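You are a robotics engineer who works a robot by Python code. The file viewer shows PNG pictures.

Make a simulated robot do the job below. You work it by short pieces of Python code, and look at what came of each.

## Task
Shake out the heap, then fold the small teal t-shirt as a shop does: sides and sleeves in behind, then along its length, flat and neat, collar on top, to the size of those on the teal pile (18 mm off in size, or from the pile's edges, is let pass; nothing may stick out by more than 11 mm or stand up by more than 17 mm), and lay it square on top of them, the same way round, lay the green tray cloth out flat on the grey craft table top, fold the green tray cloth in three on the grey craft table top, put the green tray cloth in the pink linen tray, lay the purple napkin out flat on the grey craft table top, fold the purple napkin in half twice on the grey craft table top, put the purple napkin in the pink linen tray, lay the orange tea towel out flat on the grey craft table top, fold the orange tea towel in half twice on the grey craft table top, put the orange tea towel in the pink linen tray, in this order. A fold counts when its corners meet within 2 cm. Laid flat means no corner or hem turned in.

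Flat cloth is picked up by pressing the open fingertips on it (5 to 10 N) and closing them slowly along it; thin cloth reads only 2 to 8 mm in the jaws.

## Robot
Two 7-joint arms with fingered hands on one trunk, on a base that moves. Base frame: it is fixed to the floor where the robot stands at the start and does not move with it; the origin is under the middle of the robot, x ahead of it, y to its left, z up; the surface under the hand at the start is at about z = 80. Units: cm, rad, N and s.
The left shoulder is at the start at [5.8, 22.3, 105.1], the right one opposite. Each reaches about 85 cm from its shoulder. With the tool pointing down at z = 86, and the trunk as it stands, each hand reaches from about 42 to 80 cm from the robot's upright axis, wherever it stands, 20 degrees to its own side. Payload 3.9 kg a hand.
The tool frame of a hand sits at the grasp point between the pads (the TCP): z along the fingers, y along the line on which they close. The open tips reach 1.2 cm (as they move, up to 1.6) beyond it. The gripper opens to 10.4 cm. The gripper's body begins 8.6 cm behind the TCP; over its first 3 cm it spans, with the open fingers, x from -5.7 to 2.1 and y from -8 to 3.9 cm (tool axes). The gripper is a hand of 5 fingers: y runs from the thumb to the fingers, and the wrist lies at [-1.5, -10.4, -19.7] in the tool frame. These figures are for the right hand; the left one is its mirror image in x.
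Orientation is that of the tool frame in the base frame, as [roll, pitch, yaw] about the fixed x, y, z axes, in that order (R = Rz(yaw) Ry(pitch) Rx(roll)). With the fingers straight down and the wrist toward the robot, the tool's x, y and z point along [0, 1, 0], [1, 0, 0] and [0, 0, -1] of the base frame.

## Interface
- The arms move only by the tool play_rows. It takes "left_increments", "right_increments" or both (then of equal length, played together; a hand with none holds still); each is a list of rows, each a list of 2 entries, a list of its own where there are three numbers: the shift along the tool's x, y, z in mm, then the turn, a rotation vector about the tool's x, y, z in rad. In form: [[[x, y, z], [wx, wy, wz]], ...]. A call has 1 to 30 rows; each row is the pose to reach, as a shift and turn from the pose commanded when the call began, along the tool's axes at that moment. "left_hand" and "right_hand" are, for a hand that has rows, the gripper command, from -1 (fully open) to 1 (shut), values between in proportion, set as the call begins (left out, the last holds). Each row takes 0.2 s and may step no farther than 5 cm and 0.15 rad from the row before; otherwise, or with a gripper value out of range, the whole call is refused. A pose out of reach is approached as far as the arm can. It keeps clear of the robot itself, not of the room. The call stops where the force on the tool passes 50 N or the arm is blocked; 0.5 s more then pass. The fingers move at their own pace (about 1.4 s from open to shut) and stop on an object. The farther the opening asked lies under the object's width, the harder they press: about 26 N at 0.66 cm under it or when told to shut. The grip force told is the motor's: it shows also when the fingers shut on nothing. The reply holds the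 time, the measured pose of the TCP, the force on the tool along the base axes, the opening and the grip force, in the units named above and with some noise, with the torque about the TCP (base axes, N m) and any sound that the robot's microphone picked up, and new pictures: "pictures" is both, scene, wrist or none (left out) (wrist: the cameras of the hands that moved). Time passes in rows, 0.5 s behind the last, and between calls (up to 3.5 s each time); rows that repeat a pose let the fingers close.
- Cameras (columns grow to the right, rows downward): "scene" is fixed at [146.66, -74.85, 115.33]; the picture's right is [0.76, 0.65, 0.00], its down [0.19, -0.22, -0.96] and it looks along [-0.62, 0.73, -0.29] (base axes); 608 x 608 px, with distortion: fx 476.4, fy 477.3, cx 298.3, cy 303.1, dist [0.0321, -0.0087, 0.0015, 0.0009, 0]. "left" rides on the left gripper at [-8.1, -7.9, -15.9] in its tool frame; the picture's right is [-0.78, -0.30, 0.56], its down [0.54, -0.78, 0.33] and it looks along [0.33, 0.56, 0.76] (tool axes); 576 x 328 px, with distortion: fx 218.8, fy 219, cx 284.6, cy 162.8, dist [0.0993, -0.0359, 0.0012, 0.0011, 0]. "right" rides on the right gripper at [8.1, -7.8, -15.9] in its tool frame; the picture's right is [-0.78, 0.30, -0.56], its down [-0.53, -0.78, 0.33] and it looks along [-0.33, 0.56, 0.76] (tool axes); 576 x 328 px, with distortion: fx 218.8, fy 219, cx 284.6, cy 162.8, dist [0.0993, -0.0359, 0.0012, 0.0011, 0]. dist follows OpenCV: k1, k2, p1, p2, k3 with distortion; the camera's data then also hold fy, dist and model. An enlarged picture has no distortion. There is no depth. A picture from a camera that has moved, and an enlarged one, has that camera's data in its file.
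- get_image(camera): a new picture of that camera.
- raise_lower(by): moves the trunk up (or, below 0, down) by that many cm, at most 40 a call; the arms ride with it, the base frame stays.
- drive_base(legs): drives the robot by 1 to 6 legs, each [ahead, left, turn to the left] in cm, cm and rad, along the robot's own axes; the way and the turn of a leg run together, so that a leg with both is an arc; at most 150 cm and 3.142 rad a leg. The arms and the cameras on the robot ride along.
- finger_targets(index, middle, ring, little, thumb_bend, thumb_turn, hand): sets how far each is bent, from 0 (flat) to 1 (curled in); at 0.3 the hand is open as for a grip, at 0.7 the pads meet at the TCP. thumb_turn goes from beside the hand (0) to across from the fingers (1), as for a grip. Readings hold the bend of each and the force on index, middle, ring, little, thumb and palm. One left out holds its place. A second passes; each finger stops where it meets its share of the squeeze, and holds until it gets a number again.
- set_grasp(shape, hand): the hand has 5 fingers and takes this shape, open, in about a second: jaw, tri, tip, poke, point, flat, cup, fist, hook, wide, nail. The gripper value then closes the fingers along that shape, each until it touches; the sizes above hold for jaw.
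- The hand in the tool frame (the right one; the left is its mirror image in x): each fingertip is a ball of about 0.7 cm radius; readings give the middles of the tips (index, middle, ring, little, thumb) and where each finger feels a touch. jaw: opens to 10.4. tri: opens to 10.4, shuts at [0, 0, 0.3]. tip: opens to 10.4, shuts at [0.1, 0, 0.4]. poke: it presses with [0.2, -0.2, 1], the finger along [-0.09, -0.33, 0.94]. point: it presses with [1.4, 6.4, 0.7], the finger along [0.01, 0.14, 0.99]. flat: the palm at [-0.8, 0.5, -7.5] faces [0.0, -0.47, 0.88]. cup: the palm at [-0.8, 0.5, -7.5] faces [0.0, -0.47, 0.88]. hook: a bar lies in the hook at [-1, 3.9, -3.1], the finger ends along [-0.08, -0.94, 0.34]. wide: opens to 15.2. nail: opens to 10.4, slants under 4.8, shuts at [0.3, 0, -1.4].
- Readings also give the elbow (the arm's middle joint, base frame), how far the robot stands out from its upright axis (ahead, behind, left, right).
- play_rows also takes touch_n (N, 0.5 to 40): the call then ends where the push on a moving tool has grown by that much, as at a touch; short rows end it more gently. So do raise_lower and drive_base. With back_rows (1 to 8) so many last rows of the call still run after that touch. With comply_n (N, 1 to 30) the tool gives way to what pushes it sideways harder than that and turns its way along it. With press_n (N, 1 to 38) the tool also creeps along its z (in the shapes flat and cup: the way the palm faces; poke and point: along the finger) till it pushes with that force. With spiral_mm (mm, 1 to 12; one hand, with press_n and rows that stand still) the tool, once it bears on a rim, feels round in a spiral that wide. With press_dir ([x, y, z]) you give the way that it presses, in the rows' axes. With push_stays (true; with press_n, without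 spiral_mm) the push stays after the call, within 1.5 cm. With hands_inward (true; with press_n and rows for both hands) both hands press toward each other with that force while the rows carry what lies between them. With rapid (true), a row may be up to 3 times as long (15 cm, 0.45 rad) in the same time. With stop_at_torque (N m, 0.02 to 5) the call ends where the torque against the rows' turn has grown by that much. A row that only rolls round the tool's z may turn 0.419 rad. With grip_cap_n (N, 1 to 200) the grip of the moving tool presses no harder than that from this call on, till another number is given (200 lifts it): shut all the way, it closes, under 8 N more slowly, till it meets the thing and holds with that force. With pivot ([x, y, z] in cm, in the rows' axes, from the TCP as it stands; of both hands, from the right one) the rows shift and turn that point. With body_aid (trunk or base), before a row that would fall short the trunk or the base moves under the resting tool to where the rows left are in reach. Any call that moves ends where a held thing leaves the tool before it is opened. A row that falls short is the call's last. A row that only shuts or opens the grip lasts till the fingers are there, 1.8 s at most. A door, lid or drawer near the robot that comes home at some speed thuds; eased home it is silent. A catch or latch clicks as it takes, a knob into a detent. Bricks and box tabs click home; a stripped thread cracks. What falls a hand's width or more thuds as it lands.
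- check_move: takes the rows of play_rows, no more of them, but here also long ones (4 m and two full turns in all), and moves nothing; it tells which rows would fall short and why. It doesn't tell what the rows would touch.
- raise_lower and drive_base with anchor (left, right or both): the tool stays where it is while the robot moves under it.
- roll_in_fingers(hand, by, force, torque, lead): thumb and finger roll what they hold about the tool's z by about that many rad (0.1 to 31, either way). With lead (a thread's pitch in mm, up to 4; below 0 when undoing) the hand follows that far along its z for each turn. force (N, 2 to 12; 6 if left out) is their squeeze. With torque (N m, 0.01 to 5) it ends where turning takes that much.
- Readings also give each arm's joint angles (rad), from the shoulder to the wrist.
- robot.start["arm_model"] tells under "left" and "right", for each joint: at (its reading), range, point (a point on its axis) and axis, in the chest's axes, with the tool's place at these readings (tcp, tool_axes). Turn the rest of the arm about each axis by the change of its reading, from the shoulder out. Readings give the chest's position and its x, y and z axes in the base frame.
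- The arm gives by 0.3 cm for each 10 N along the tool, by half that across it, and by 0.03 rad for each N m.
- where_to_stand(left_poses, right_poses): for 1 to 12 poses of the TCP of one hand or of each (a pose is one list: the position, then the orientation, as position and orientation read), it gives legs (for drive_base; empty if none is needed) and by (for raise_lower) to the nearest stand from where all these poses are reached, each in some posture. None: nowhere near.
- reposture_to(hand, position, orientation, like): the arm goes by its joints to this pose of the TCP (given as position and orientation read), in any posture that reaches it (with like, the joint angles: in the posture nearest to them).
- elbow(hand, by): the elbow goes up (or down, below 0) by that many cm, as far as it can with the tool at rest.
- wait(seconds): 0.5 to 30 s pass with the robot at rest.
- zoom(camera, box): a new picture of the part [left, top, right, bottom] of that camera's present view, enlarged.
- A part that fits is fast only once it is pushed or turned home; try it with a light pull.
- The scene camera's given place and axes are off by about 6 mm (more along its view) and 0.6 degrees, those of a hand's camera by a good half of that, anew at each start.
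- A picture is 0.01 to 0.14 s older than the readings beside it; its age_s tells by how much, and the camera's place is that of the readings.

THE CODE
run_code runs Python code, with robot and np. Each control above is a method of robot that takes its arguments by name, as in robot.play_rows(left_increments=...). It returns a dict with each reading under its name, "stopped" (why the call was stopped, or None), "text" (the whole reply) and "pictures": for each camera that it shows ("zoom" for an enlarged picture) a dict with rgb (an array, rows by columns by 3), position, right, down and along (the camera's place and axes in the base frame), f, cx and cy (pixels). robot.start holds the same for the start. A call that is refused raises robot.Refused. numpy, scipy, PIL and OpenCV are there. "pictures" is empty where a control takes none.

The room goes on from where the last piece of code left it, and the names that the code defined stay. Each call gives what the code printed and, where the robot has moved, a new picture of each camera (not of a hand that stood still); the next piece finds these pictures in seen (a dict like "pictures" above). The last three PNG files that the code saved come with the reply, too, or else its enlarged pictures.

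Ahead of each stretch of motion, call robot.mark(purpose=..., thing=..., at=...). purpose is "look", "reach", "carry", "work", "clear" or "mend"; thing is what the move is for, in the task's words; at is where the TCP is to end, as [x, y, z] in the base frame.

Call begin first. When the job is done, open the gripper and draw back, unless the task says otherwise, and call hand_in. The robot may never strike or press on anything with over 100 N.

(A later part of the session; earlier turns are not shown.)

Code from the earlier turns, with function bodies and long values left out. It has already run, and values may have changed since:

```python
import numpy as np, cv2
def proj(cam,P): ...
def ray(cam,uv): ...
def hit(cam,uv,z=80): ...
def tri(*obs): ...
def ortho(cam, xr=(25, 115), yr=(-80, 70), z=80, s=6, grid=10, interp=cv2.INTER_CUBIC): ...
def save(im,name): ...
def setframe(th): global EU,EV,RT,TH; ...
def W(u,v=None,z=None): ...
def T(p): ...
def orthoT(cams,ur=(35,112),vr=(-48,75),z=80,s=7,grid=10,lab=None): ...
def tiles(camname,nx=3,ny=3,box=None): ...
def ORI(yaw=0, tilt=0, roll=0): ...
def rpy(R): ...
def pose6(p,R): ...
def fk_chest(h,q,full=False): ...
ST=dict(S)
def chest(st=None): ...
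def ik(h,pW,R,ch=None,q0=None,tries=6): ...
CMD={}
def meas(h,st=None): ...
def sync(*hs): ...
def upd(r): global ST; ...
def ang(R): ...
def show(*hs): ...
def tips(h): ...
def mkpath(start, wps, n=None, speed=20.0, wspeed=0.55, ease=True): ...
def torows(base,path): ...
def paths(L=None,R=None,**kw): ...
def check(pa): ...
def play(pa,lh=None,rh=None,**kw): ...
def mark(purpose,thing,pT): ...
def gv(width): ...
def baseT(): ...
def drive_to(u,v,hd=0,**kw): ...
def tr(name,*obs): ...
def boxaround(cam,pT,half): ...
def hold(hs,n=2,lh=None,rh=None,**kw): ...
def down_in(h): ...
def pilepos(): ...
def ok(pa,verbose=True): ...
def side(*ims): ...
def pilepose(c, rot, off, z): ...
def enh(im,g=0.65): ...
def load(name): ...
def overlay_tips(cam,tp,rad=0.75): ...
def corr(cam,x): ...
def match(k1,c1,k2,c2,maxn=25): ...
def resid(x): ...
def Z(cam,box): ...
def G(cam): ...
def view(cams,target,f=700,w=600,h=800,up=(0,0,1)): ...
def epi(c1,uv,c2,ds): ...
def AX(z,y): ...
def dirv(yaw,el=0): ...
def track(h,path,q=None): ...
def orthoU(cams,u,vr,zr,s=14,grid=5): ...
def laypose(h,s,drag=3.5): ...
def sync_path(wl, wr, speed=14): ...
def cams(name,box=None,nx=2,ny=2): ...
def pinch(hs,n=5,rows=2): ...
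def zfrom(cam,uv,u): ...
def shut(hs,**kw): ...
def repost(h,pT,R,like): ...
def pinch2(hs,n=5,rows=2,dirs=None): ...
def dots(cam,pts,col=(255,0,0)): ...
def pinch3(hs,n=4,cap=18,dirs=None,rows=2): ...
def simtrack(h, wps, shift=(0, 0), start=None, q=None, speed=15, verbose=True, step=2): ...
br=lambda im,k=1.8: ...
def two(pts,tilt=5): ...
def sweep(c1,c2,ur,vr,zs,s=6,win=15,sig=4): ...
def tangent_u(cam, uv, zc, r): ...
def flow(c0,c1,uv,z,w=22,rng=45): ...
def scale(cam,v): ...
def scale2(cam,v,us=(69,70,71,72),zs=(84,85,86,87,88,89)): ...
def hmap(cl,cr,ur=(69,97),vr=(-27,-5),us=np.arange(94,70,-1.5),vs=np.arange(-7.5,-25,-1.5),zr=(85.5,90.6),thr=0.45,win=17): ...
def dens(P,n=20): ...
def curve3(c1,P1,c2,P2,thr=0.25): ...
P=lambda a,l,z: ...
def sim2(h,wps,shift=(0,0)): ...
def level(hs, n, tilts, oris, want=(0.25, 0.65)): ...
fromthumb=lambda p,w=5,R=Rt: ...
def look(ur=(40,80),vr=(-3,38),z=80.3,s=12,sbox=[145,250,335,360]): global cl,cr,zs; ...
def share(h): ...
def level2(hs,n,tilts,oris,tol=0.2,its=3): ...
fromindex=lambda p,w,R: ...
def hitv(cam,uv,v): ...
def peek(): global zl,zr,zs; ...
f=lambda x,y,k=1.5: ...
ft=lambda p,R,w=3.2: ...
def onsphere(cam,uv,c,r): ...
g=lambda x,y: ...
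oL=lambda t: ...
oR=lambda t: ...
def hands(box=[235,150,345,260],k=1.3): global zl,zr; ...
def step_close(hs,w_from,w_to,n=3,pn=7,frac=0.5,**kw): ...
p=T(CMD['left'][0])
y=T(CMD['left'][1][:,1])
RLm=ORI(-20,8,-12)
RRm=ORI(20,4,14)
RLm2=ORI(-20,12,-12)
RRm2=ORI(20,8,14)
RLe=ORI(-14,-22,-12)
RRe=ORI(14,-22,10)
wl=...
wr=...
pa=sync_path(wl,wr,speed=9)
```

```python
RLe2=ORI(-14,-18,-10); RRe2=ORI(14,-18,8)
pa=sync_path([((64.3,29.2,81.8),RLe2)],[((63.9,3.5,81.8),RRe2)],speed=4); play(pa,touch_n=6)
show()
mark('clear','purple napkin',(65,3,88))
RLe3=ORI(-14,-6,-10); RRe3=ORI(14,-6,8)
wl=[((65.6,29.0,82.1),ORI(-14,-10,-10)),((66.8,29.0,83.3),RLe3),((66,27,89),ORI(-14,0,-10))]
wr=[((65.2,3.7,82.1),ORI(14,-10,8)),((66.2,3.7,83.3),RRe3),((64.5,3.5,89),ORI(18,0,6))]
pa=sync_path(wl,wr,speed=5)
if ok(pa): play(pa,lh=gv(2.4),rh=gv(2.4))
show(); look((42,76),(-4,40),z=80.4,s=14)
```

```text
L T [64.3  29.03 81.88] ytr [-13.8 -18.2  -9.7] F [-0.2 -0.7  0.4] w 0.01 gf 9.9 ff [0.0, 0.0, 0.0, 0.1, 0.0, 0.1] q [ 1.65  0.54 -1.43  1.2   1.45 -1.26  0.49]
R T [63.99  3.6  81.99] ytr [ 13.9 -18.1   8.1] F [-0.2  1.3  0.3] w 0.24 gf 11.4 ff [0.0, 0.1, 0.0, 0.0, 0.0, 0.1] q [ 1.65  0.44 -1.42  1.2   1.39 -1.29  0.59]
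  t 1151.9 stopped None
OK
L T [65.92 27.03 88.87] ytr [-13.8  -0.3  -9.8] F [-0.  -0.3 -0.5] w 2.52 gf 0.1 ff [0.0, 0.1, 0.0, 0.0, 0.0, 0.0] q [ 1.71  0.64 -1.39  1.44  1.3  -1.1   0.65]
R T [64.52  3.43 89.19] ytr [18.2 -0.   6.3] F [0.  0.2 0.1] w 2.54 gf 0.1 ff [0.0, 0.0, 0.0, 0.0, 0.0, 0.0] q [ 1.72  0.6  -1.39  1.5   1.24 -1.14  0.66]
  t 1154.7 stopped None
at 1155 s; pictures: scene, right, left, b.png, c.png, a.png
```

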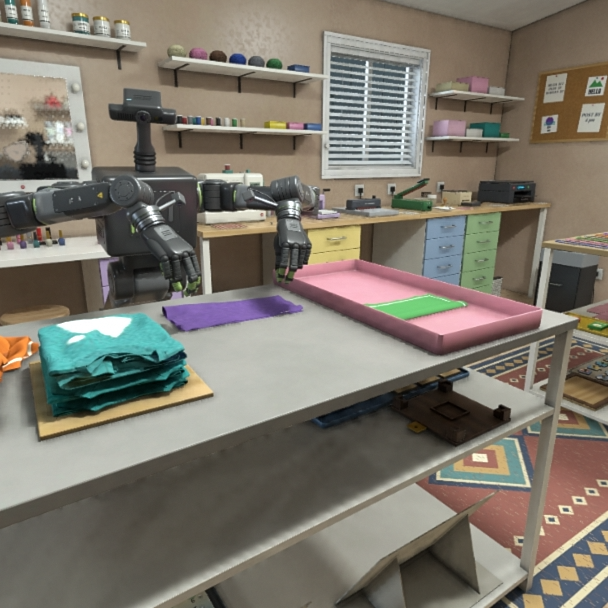

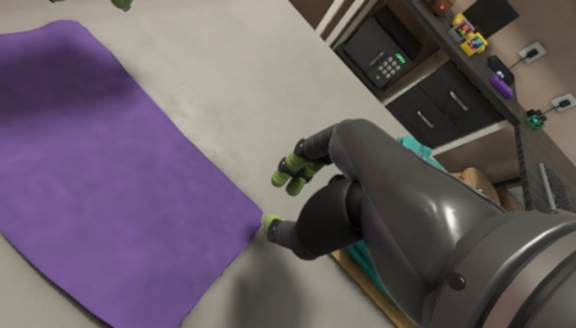

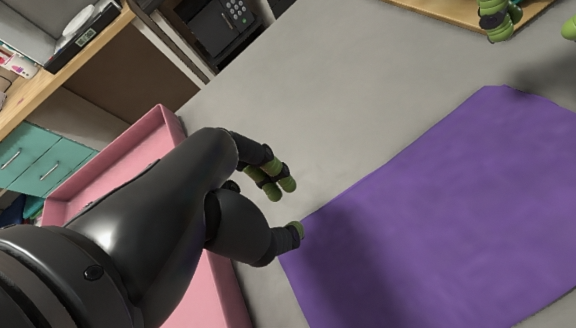

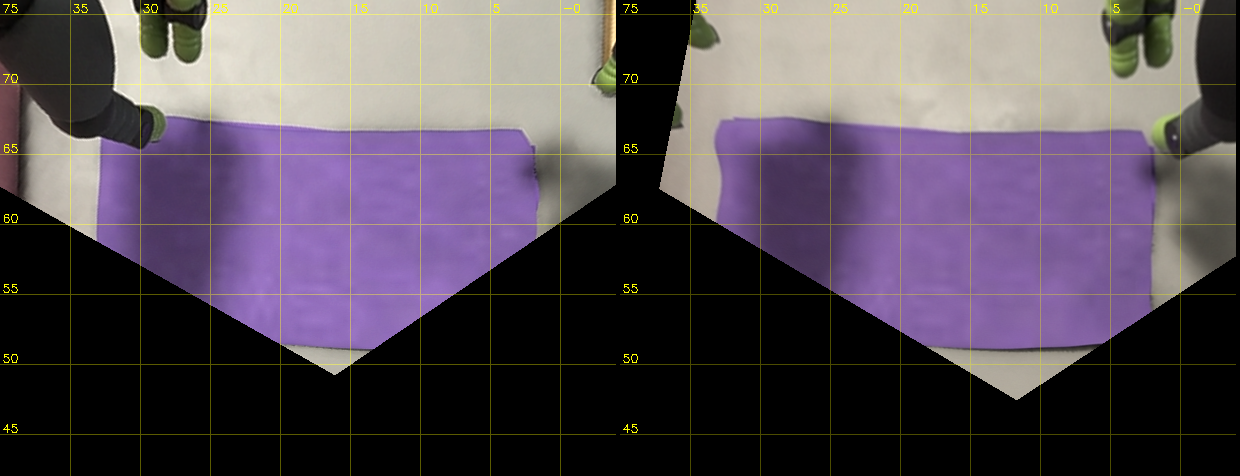

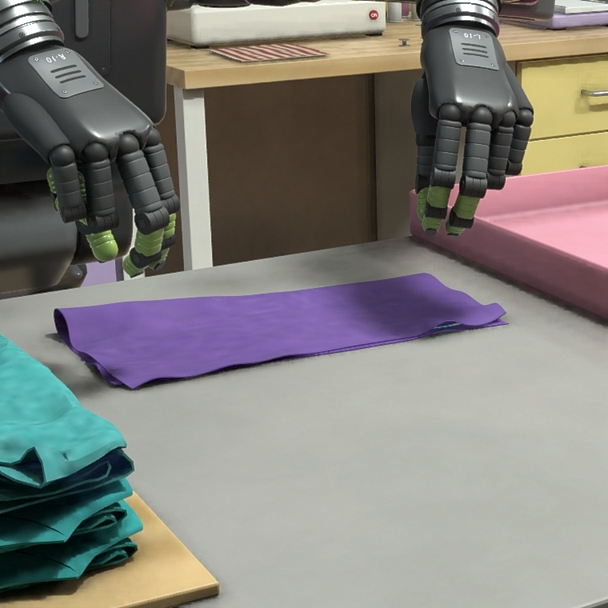

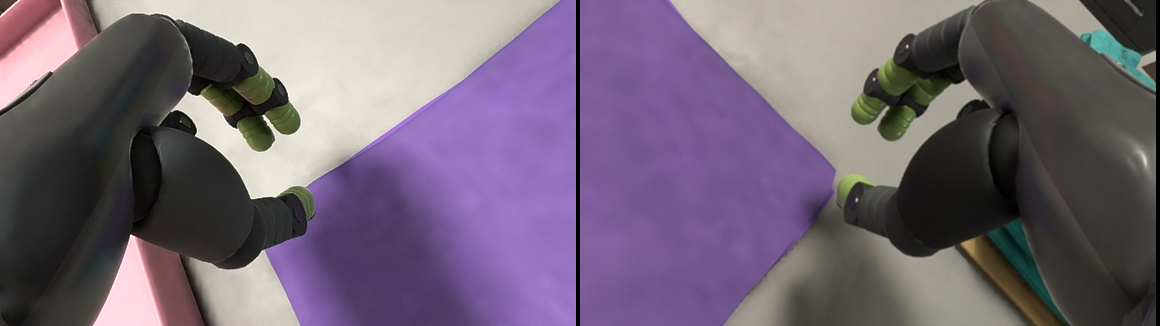

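```python
za=Z('scene',[155,295,205,345]); zb=Z('scene',[265,280,315,330]); save(side(br(za['rgb'],1.3),br(zb['rgb'],1.3)),'b.png')
zl=Z('left',[450,65,576,150]); zr=Z('right',[20,0,140,70]); zr2=Z('right',[200,180,300,260])
save(np.vstack([br(zl['rgb'],1.4),br(zr['rgb'],1.5),br(zr2['rgb'],1.5)]),'a.png')
```

```text
at 1155 s; pictures: b.png, a.png
```

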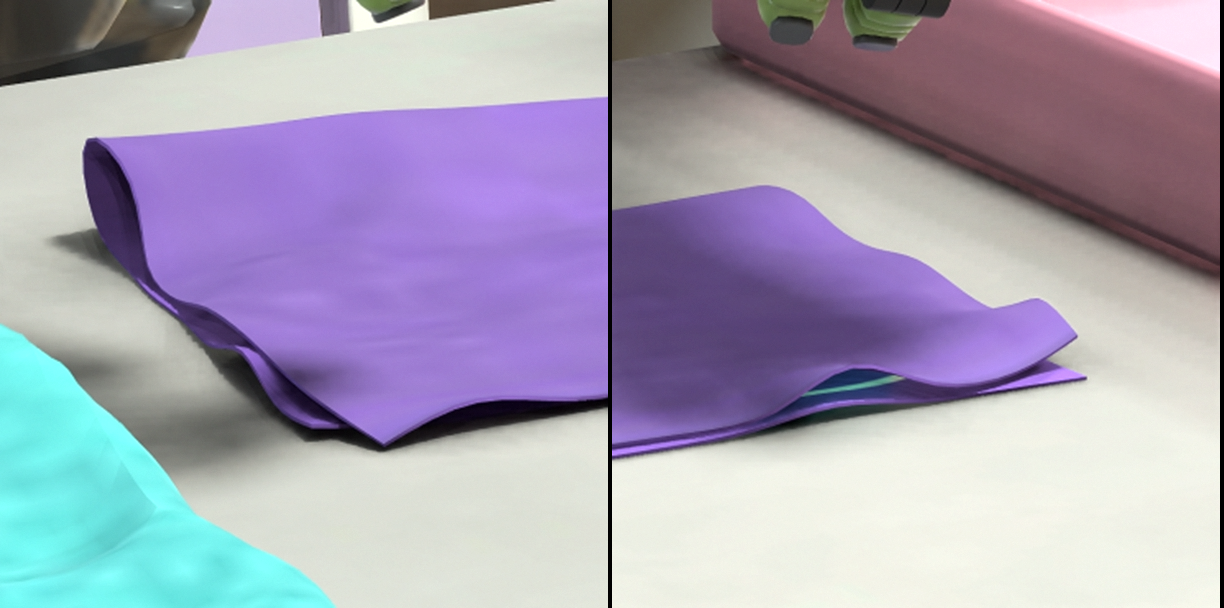

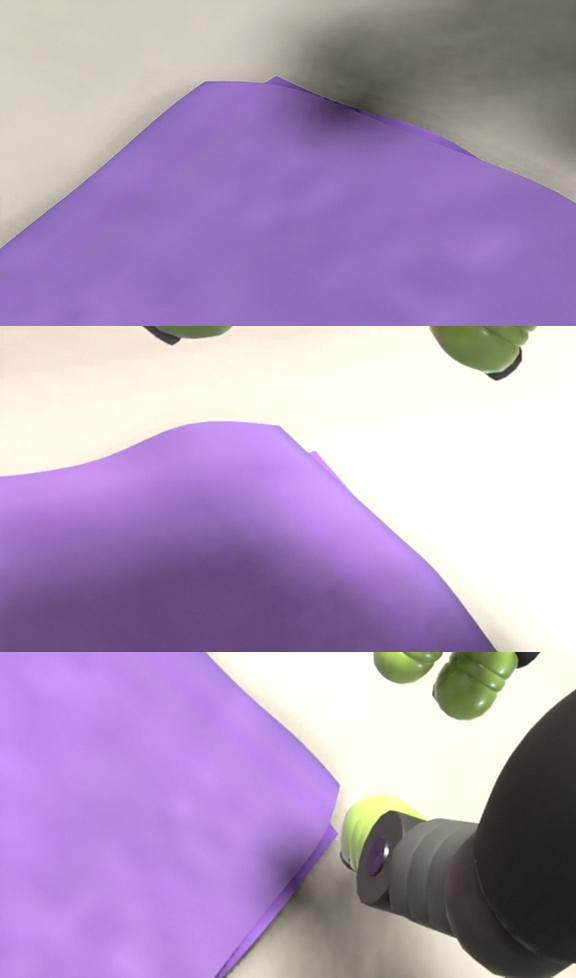

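```python
FRt=tr('FRtop',(zl,(205,82)),(zr2,(339,785-652)),(za,(385,446))); FRb=tr('FRbot',(zl,(277,76)),(zr2,(337,834-652)),(za,(311,429)))
FLt=tr('FLtop',(zr,(279,426-326)),(zb,(1077-612,337))); FLb=tr('FLbot',(zr,(316,451-326)),(zb,(1086-612,378)))
print(np.linalg.norm(FRt-FRb),np.linalg.norm(FLt-FLb))
def hitv(cam,uv,v):
    a=T(hit(cam,uv,70)); c=T(cam['position']); k=(v-c[1])/(a[1]-c[1]); return c+k*(a-c)
for uv in [(84,165),(98,138),(135,190),(150,275),(190,305),(250,345),(105,245)]: print(uv,np.round(hitv(za,uv,2.0),1))
print(np.round(hitv(zb,(765-612,185),33),1))
```

```text
FRtop [66.81  2.67 80.06] [0.06 0.02 0.08]
FRbot [65.6   1.76 80.2 ] [0.09 0.01 0.08]
FLtop [67.35 32.52 80.69] [0.05 0.05]
FLbot [67.93 32.36 79.99] [0.06 0.06]
1.517112723974161 0.9227969372054468
(84, 165) [52.4  2.  81.6]
(98, 138) [53.5  2.  82.4]
(135, 190) [55.6  2.  81.9]
(150, 275) [56.2  2.  80.4]
(190, 305) [58.5  2.  80.4]
(250, 345) [61.9  2.  80.6]
(105, 245) [53.4  2.  80.2]
[54.  33.  80.7]
at 1155 s; pictures: none, as the robot has not moved
```

```python
def chk(wl,wr):
    pa={'left':[(W(p),R_) for p,R_ in wl],'right':[(W(p),R_) for p,R_ in wr]}
    print(check(pa)['text'].split('\n')[0][:400])
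A0=ORI(0,3,-12); A1=ORI(-5,22,-28); A2=ORI(-5,18,-30); A3=ORI(0,12,-25)
B0=ORI(62,33,0); B1=ORI(68,33,0); B2=ORI(65,10,0); B3=ORI(58,-8,-3)
wl=[((53.5,4.6,86),A0),((53.2,4.6,81.6),A0),((59,7,90),A1),((59,7,90),A1),((59,7,90),A1),((54.5,9,90.5),A1),((54,17,93),A2),((54.5,26,90),A3),((55,30.3,83),A3)]
wr=[((58,-9,88),ORI(50,25,0)),((58,-7,85),B0),(fromthumb((59.5,0,81.2),3.5,B0),B0),(fromthumb((61,5,81.2),3.5,B0),B0),(fromthumb((63.8,4.5,81.2),3.5,B1),B1),((64.5,9,90.5),ORI(66,22,0)),((64.5,17,93),B2),((65,26,90),ORI(60,0,0)),((65.3,30.3,82.3),B3)]
chk(wl,wr); print(sim2('left',wl)); print(sim2('right',wr))
```

```text
every row is in reach
(np.float64(0.0), array([ 1.51,  0.19, -1.57,  1.51,  0.43, -1.44,  0.76]), array([ 1.72,  1.1 , -1.4 ,  2.16,  1.24, -0.76,  1.73]), array([ 1.51,  1.1 , -1.52,  2.1 ,  0.69, -0.76,  1.45]), array([ 23.,  64., 101.]))
(np.float64(0.18), array([ 1.12, -0.38, -1.57,  0.31,  1.25, -1.1 , -1.07]), array([ 1.82,  1.17, -0.98,  1.8 ,  2.25, -0.52,  0.61]), array([ 1.73, -0.38, -1.57,  0.31,  1.69, -1.05, -0.37]), array([ 37.,   6., 104.]))
at 1155 s; pictures: scene
```

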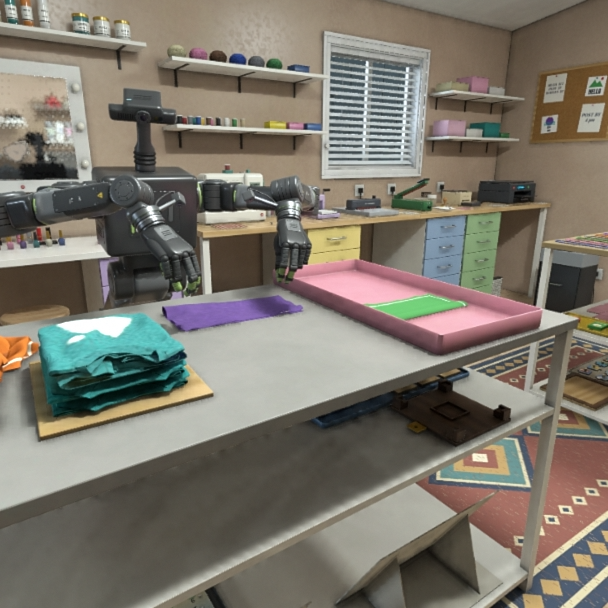

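```python
def hsph(h,p,R_,w=0):
    a=w/2
    S=np.array([[0.8,0.7+a,0.35,0.8],[-0.9,0.7+a,0.35,0.8],[0,-0.7-a,0.3,0.8],[0.8,2.2+a*.9,-1.1,1],[-0.9,2.2+a*.9,-1.1,1],[0.9,3.6+a*.6,-3.6,1.1],[-0.9,3.6+a*.6,-3.6,1.1],[-2.7,2.2,-3.5,1.1],[-4.3,1.8,-4.2,1.1],[0.9,3.2+a*.3,-6,1.1],
       [1.2,2.6,-8.3,1.3],[-0.8,2.6,-8.3,1.3],[-2.7,2.4,-8.3,1.3],[-4.5,2,-8.3,1.3],[-0.5,-0.5,-11,2.8],[-3,-0.5,-11,2.8],[0,-2.4-a*.8,-2,1],[0,-4-a*.5,-5.5,1.4],[0,-5,-9.5,2.3],[-1.5,-6,-15,4],[-1.5,-10.4,-19.7,5],[8.1,-7.8,-15.9,2.3],[4,-8.5,-17.5,1.2]])
    if h=='left': S[:,0]*=-1
    return np.array(p,float)+S[:,:3]@T(R_.T),S[:,3]
def clear(pl,Rl,pr,Rr,wl_=0,wr_=0):
    a,ra=hsph('left',pl,Rl,wl_); b,rb=hsph('right',pr,Rr,wr_)
    D=np.linalg.norm(a[:,None]-b[None],axis=2)-ra[:,None]-rb[None]; i,j=np.unravel_index(D.argmin(),D.shape); return round(float(D.min()),1),int(i),int(j)
for k,(a,b) in enumerate(zip(wl,wr)): print(k,clear(*a,*b,0,3.5 if k<5 else 0))
print(sim2('left',wl,(3,6))); print(sim2('right',wr,(3,6)))
```

```text
0 (8.9, 5, 3)
1 (7.3, 5, 3)
2 (1.3, 0, 5)
3 (-0.9, 0, 10)
4 (0.8, 3, 10)
5 (5.3, 6, 5)
6 (5.5, 5, 17)
7 (4.7, 5, 17)
8 (3.3, 14, 21)
(np.float64(0.0), array([ 1.53,  0.01, -1.6 ,  1.5 ,  0.39, -1.5 ,  0.75]), array([ 1.73,  0.97, -1.4 ,  2.24,  1.25, -0.94,  1.86]), array([ 1.53,  0.97, -1.57,  2.22,  0.54, -0.94,  1.67]), array([ 30.,  68., 100.]))
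(np.float64(0.0), array([ 1.11, -0.01, -1.74,  0.97,  1.25, -1.1 , -1.29]), array([ 1.89,  1.33, -1.03,  1.83,  2.5 , -0.54,  0.61]), array([ 1.81, -0.01, -1.74,  0.97,  1.69, -0.96, -0.05]), array([ 43.,  -0., 106.]))
at 1155 s; pictures: none, as the robot has not moved
```

```python
res=[]
pa_=np.array([54,6,88.])
for Ay,At,Ar in [(-10,40,-25),(-30,40,-10),(0,30,-35),(-45,35,0),(-20,50,-20)]:
  for By,Bt,Br in [(75,33,15),(65,33,15),(85,33,10),(75,45,10),(60,45,10),(90,45,0),(75,33,0)]:
    RA=ORI(Ay,At,Ar); RB=ORI(By,Bt,Br)
    c=clear(pa_,RA,fromthumb((59.3,5.2,81.1),3.0,RB),RB,0,3.0)
    s,rr=hsph('right',fromthumb((59.3,5.2,81.1),3.0,RB),RB,3.0)
    # clearance to the pile (u>70.5, v<-4.5, z<88.7) and table
    d=np.linalg.norm(np.c_[np.maximum(70.5-s[:,0],0),np.maximum(s[:,1]+4.5,0),np.maximum(s[:,2]-88.7,0)],axis=1)-rr
    res.append((c,(Ay,At,Ar),(By,Bt,Br),round(d.min(),1),round((s[3:,2]-rr[3:]).min()-80,1)))
for r in sorted(res,key=lambda r:-r[0][0])[:16]: print(r)
```

```text
((3.2, 4, 10), (-20, 50, -20), (65, 33, 15), np.float64(5.8), np.float64(1.2))
((3.1, 4, 9), (-10, 40, -25), (65, 33, 15), np.float64(5.8), np.float64(1.2))
((3.1, 4, 9), (-20, 50, -20), (75, 33, 15), np.float64(5.0), np.float64(1.2))
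((2.9, 4, 9), (-10, 40, -25), (75, 33, 15), np.float64(5.0), np.float64(1.2))
((2.9, 4, 9), (-30, 40, -10), (75, 33, 15), np.float64(5.0), np.float64(1.2))
((2.8, 4, 10), (-30, 40, -10), (65, 33, 15), np.float64(5.8), np.float64(1.2))
((2.8, 3, 10), (0, 30, -35), (65, 33, 15), np.float64(5.8), np.float64(1.2))
((2.7, 4, 9), (0, 30, -35), (75, 33, 15), np.float64(5.0), np.float64(1.2))
((2.7, 4, 10), (-45, 35, 0), (75, 33, 15), np.float64(5.0), np.float64(1.2))
((2.6, 4, 10), (-45, 35, 0), (65, 33, 15), np.float64(5.8), np.float64(1.2))
((2.5, 4, 5), (-20, 50, -20), (75, 45, 10), np.float64(5.7), np.float64(0.7))
((2.5, 4, 9), (-20, 50, -20), (60, 45, 10), np.float64(7.4), np.float64(0.7))
((2.3, 4, 9), (-20, 50, -20), (85, 33, 10), np.float64(3.9), np.float64(1.2))
((2.2, 4, 5), (-10, 40, -25), (75, 45, 10), np.float64(5.7), np.float64(0.7))
((2.2, 3, 10), (-10, 40, -25), (60, 45, 10), np.float64(7.4), np.float64(0.7))
((2.1, 4, 9), (-10, 40, -25), (85, 33, 10), np.float64(3.9), np.float64(1.2))
at 1155 s; pictures: none, as the robot has not moved
```

```python
mark('reach','purple napkin',(53.6,4.6,81.6))
drive_to(4,19,0.2)
def clearpath(pa,wl_=0,wr_=0):
    n=len(next(iter(pa.values()))); L=pa.get('left',[CMD['left']]*n); R_=pa.get('right',[CMD['right']]*n)
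    c=[clear(T(a[0]),a[1],T(b[0]),b[1],wl_,wr_) for a,b in zip(L,R_)]; k=int(np.argmin([x[0] for x in c])); print('clearance',c[k],'row',k,'of',n); return c[k][0]
A0=ORI(0,2,-10); B0=ORI(68,33,12)
wl=[((60,19,89),ORI(-6,1,-12)),((54.3,6,86.5),A0),((53.9,4.7,84),A0)]
wr=[((62,-2,90),ORI(40,14,8)),((59.5,-7,87),ORI(62,29,12)),((59.5,-6.5,85),B0)]
pa=sync_path(wl,wr,speed=15)
if ok(pa) and clearpath(pa,4,3)>2.5: play(pa,lh=gv(4.0),rh=gv(3.0))
show(); print(np.round(tips('left'),1)); look((42,76),(-4,40),z=80.4,s=14)
za=Z('scene',[145,285,205,345]); save(br(za['rgb'],1.2),'c.png')
```

```text
base [ 4.22 18.48  0.11] None
OK
clearance (6.6, 5, 3) row 12 of 13
L T [53.84  4.64 83.86] ytr [-0.4  1.9 -9.9] F [ 0.3 -0.3  0. ] w 3.88 gf 0.0 ff [0.0, 0.1, 0.0, 0.1, 0.0, 0.0] q [ 1.68  0.03 -1.56  1.67  0.82 -1.49  1.72]
R T [59.43 -6.53 85.01] ytr [67.6 32.8 12.2] F [ 0.1  0.8 -0.3] w 3.08 gf 0.0 ff [0.0, 0.0, 0.1, 0.0, 0.0, 0.0] q [ 1.18  0.99 -0.95  1.28  2.44 -1.2  -1.21]
  t 1159.8 stopped None
[[56.5  3.7 83.7]
 [56.5  5.4 83.4]
 [53.   8.  88.8]
 [52.9  9.2 89.3]
 [51.1  4.5 83.5]]
at 1160 s; pictures: scene, right, left, b.png, a.png, c.png
```

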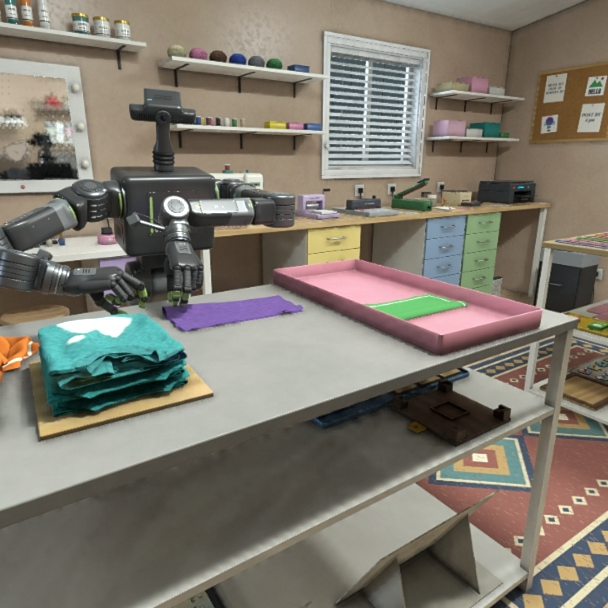

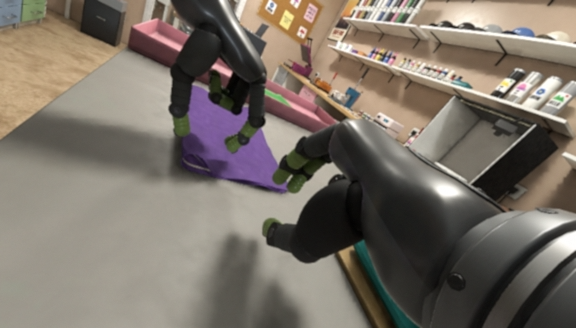

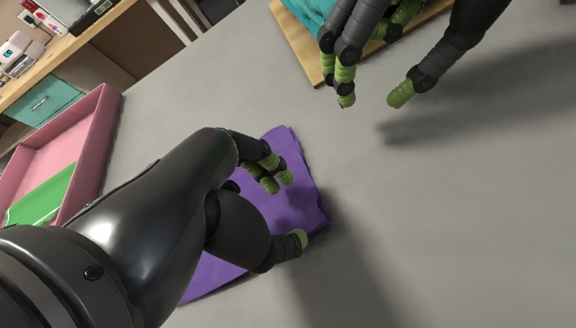

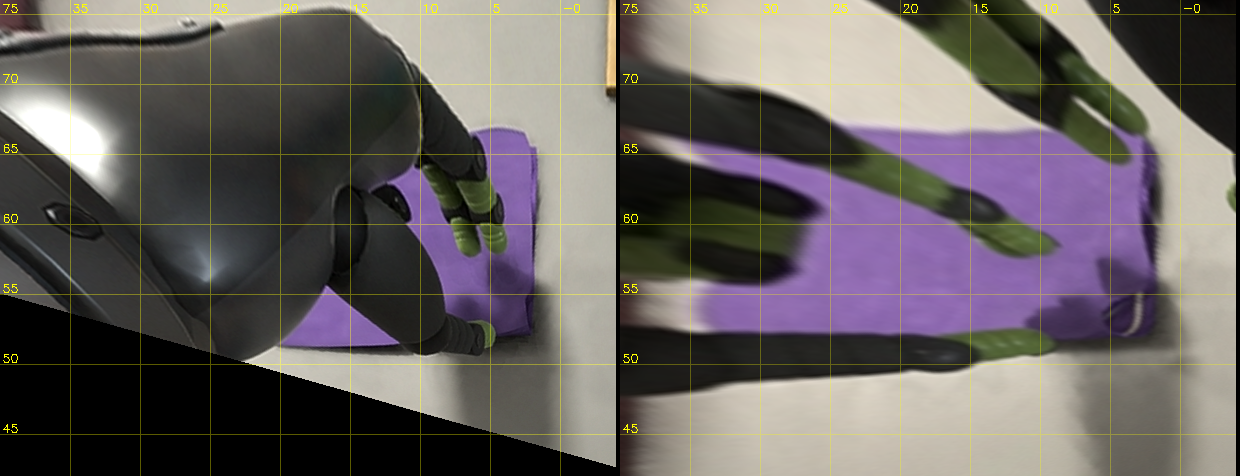

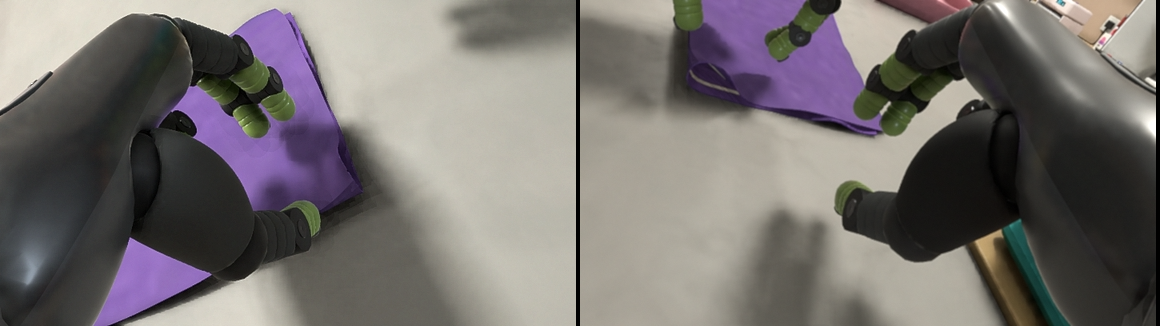

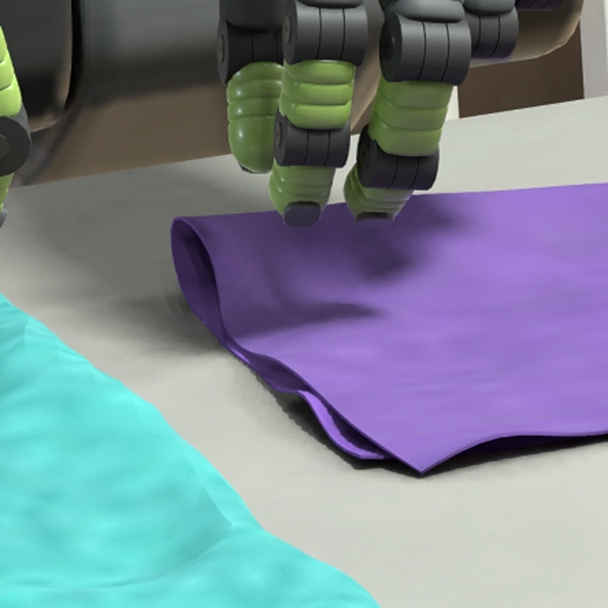

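```python
pa=paths(L=[((53.35,4.6,83),A0),((53.3,4.6,81.7),A0)],speed=4); play(pa,touch_n=3)
show('left'); print(np.round(tips('left'),2))
p=T(CMD['left'][0])
play({'left':[(W(p+[-0.15,0,0.03]),A0),(W(p+[-0.3,0,0.05]),A0),(W(p+[-0.4,0,0.05]),A0)]},lh=1,grip_cap_n=10)
for i in range(2):
    if ST['left_gripper_force']>7: break
    hold(['left'],1)
show('left'); print(np.array(ST['left_fingertips']))
def peek2():
    global zl,zr,za
    zl=Z('left',[230,110,380,270]); zr=Z('right',[150,90,330,240]); za=Z('scene',[145,275,215,345])
    save(cv2.resize(np.vstack([br(zl['rgb'],1.3),br(zr['rgb'],1.5)]),None,fx=1.4,fy=1.4,interpolation=cv2.INTER_CUBIC),'a.png'); save(br(za['rgb'],1.2),'c.png')
peek2()
```

```text
L T [53.37  4.74 81.36] ytr [-0.4  1.9 -9.9] F [ 0.6 -0.6  0.3] w 3.88 gf 0.0 ff [0.1, 0.1, 0.0, 0.0, 0.1, 0.0] q [ 1.64  0.03 -1.59  1.68  0.77 -1.47  1.74]
  t 1161.2 stopped None
[[56.03  3.81 81.16]
 [56.03  5.55 80.94]
 [52.54  8.14 86.29]
 [52.44  9.33 86.85]
 [50.6   4.62 81.01]]
L T [52.94  4.65 81.57] ytr [-0.4  1.9 -9.9] F [0.1 0.4 0.6] w 0.02 gf 9.9 ff [0.1, 0.0, 0.0, 0.1, 0.1, 0.0] q [ 1.64  0.03 -1.59  1.69  0.77 -1.48  1.75]
  t 1163.8 stopped None
[[-0.93  0.42  0.48]
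 [ 0.65  0.41  0.58]
 [ 2.57 -0.71 -5.95]
 [ 3.62 -0.74 -6.61]
 [ 0.02 -0.92  0.42]]
at 1164 s; pictures: scene, left, a.png, c.png
```

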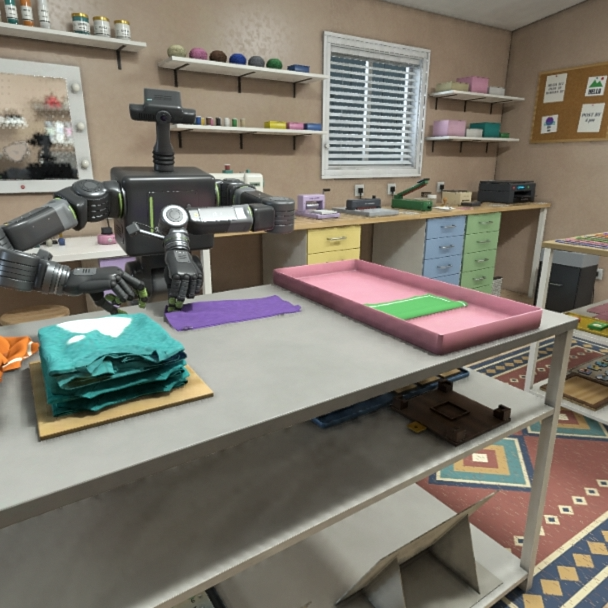

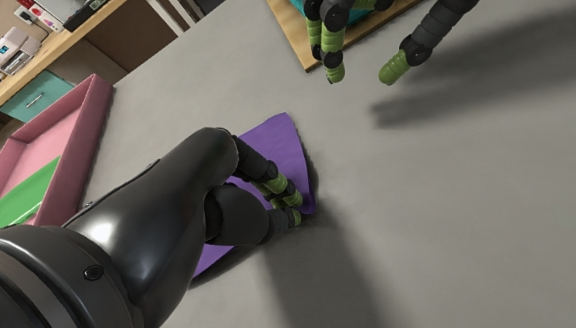

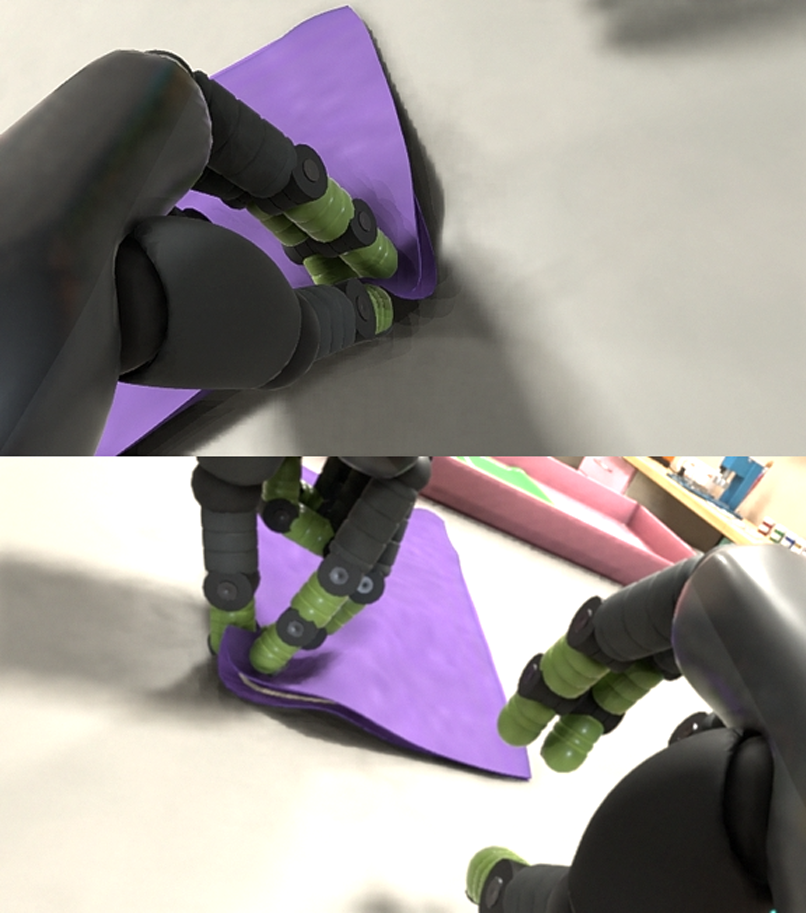

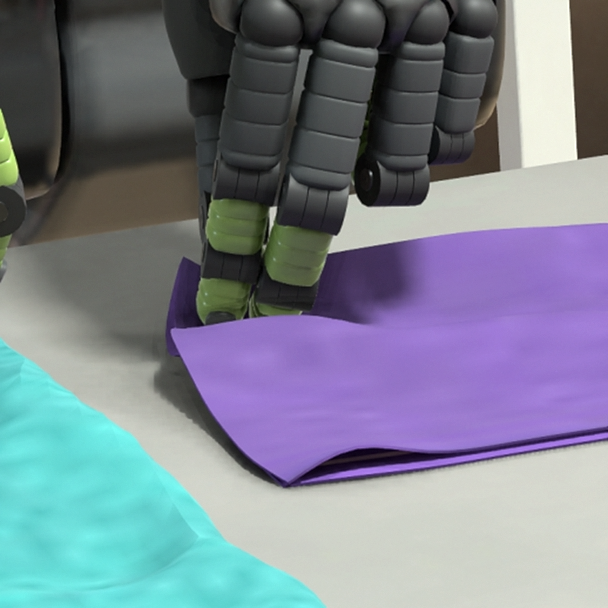

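```python
A1=ORI(-10,40,-25); B0=ORI(70,33,13)
wl=[((53.1,5.0,84),ORI(-3,16,-15)),((54,6,87.6),A1)]
wr=[(fromthumb((59,-5.5,82.5),3.0,B0),B0),(fromthumb((58.6,-2.8,81.3),3.0,B0),B0)]
mark('work','purple napkin',(54,6,87.6))
pa=sync_path(wl,wr,speed=8)
if ok(pa) and clearpath(pa,0,3)>2: play(pa)
show(); print(np.round(tips('right'),1)); peek2()
zl=Z('left',[260,150,460,328]); save(br(zl['rgb'],1.5),'b.png')
```

```text
OK
clearance (5.1, 0, 3) row 6 of 8
L T [54.02  6.2  87.4 ] ytr [-10.3  40.2 -24.6] F [-0.3 -0.5  0.3] w 0.02 gf 9.5 ff [0.1, 0.1, 0.1, 0.0, 0.1, 0.0] q [ 1.62  0.28 -1.8   2.05 -0.11 -1.26  2.03]
R T [59.18 -1.1  82.77] ytr [70.1 33.  13. ] F [0.  0.3 0.7] w 3.08 gf 0.1 ff [0.0, 0.1, 0.0, 0.1, 0.0, 0.1] q [ 1.16  0.91 -0.97  1.32  2.4  -1.14 -1.19]
  t 1165.9 stopped None
[[58.9  1.1 83.8]
 [60.7  0.7 83.5]
 [61.6 -5.4 86.5]
 [62.6 -6.1 86.8]
 [58.5 -2.7 81.3]]
at 1166 s; pictures: scene, right, left, a.png, c.png, b.png
```

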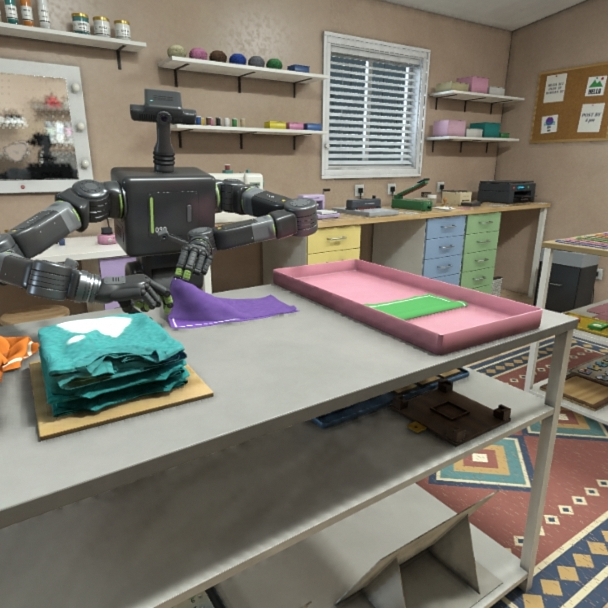

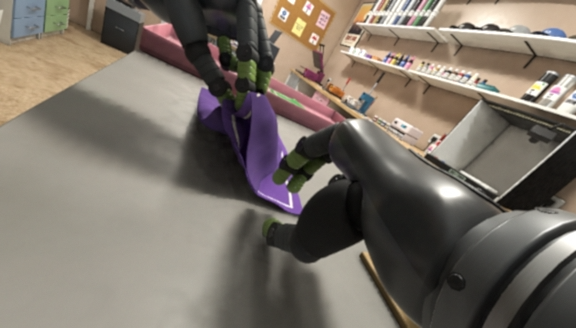

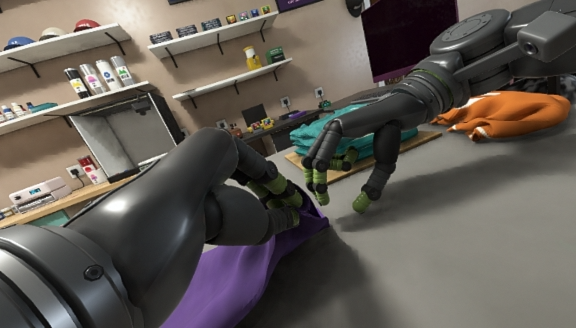

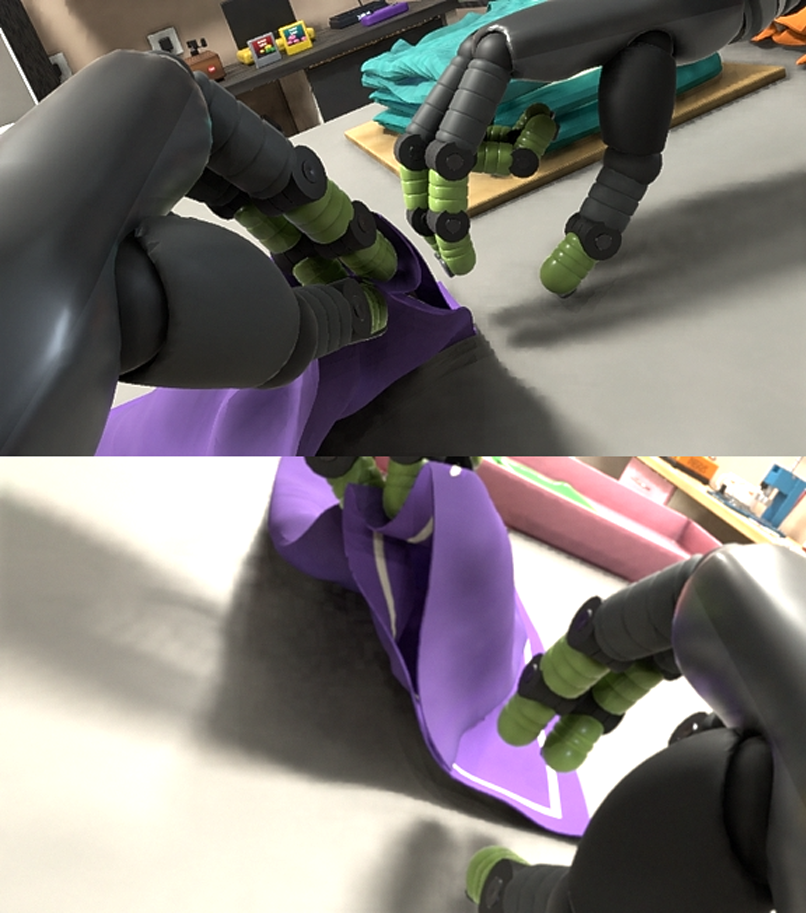

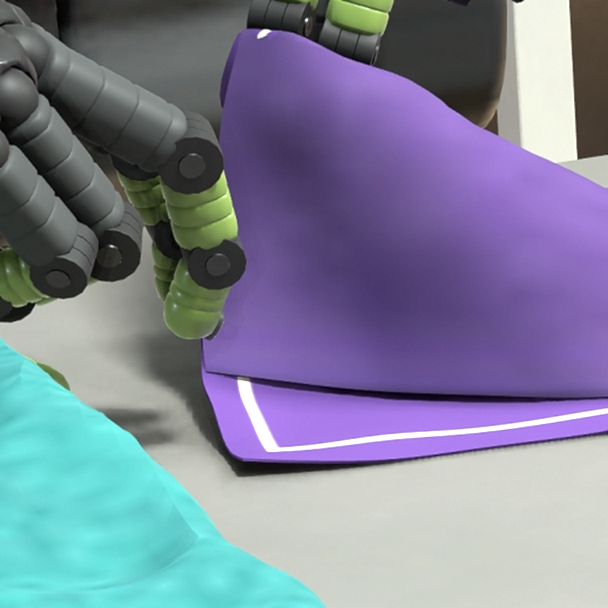

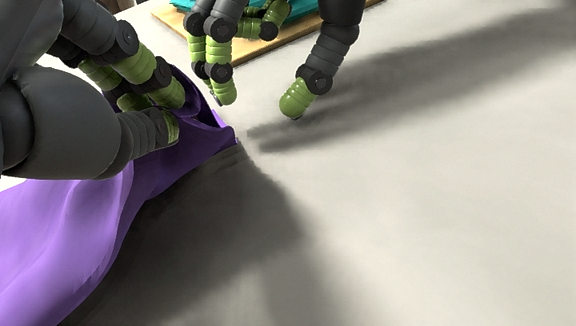

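```python
q=lambda x,y:(x/1.4,(y-456.4)/1.4)
tr('botcorner',(zr,q(585,836)),(za,(243,461))); tr('topcorner',(zr,q(452,775)),(za,(207,372))); tr('peak',(zr,q(455,471)),(za,(263,34)))
for uv in [(345,505),(360,590),(385,640),(412,695),(420,735),(440,765),(470,788),(510,808),(550,828)]: print(uv,np.round(hitv(zr,q(*uv),2.2),1),np.round(hitv(zr,q(*uv),3.5),1))
zs=Z('scene',[145,250,335,360]); save(zs['rgb'],'c.png')
print(np.round(T(hit(zs,(490,318),80.3)),1))
```

```text
botcorner [63.57  0.87 80.25] [0.04 0.04]
topcorner [58.23  1.72 80.92] [0.02 0.02]
peak [55.04  4.91 89.08] [0.05 0.05]
(345, 505) [52.2  2.2 87.8] [52.3  3.5 87.4]
(360, 590) [53.3  2.2 85.7] [53.6  3.5 85.2]
(385, 640) [54.5  2.2 84.5] [54.9  3.5 83.9]
(412, 695) [56.   2.2 83.1] [56.4  3.5 82.3]
(420, 735) [56.8  2.2 81.7] [57.3  3.5 80.9]
(440, 765) [57.9  2.2 80.8] [58.5  3.5 79.9]
(470, 788) [59.3  2.2 80.2] [60.1  3.5 79.2]
(510, 808) [61.1  2.2 79.7] [62.   3.5 78.7]
(550, 828) [63.1  2.2 79.2] [64.1  3.5 78.2]
[66.7 31.5 80.3]
at 1166 s; pictures: c.png
```

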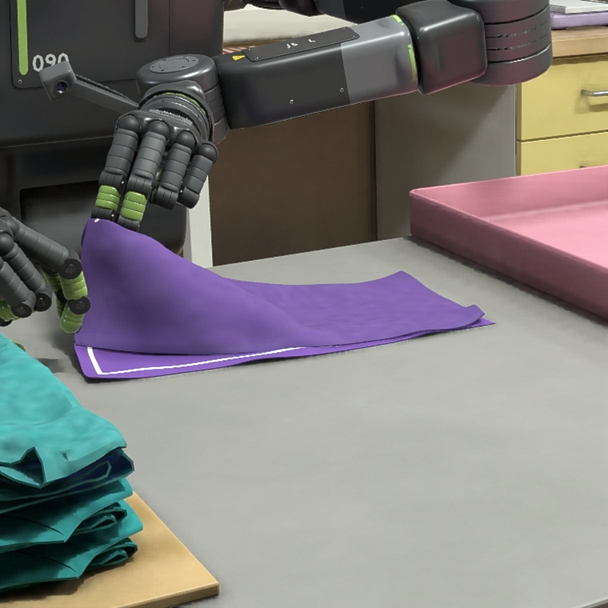

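```python
A0b=ORI(0,0,-18)
wl=[((53.9,5.4,86),ORI(-4,14,-20)),((53.6,4.7,83.6),ORI(0,0,-18)),((53.4,4.5,82.3),A0b)]
B1=ORI(70,14,4)
wr=[((61,-2.5,84.5),ORI(70,24,9)),((63,-2,85.5),B1)]
mark('mend','purple napkin',(53.4,4.5,82.3))
pa=sync_path(wl,wr,speed=7)
if ok(pa) and clearpath(pa,0,3)>1.5: play(pa)
show(); peek2(); zs=Z('scene',[145,250,335,360]); save(zs['rgb'],'b.png')
```

```text
Traceback (most recent call last):
  File "code380", line 6, in <module>
    pa=sync_path(wl,wr,speed=7)
  File "code93", line 20, in sync_path
    d=[max([np.linalg.norm(P[h][i+1]-P[h][i])/speed for h in P]+[(RR[h][i+1]*RR[h][i].inv()).magnitude()/0.55 for h in P]+[1e-3]) for i in range(len(wl))]
                           ~~~~^^^^^
IndexError: index 3 is out of bounds for axis 0 with size 3
at 1166 s; pictures: none, as the robot has not moved
```

```python
wr=[((60.5,-2.8,84),ORI(70,27,10)),((62,-2.5,85),ORI(70,20,7)),((63,-2,85.5),B1)]
pa=sync_path(wl,wr,speed=7)
if ok(pa) and clearpath(pa,0,3)>1.5: play(pa)
show(); peek2(); zs=Z('scene',[145,250,335,360]); save(zs['rgb'],'b.png')
```

```text
OK
clearance (4.8, 5, 3) row 6 of 9
L T [53.5   4.57 82.24] ytr [ -0.1   0.1 -17.8] F [0.1 0.3 0. ] w 0.02 gf 9.9 ff [0.0, 0.0, 0.1, 0.0, 0.0, 0.0] q [ 1.67  0.1  -1.6   1.74  0.8  -1.34  1.83]
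R T [62.73 -2.08 85.54] ytr [69.7 13.8  4. ] F [ 0.4  0.  -0.1] w 3.08 gf 0.0 ff [0.0, 0.0, 0.0, 0.1, 0.1, 0.0] q [ 1.45  0.87 -1.16  1.34  2.05 -1.14 -0.9 ]
  t 1168.9 stopped None
at 1169 s; pictures: scene, right, left, a.png, c.png, b.png
```

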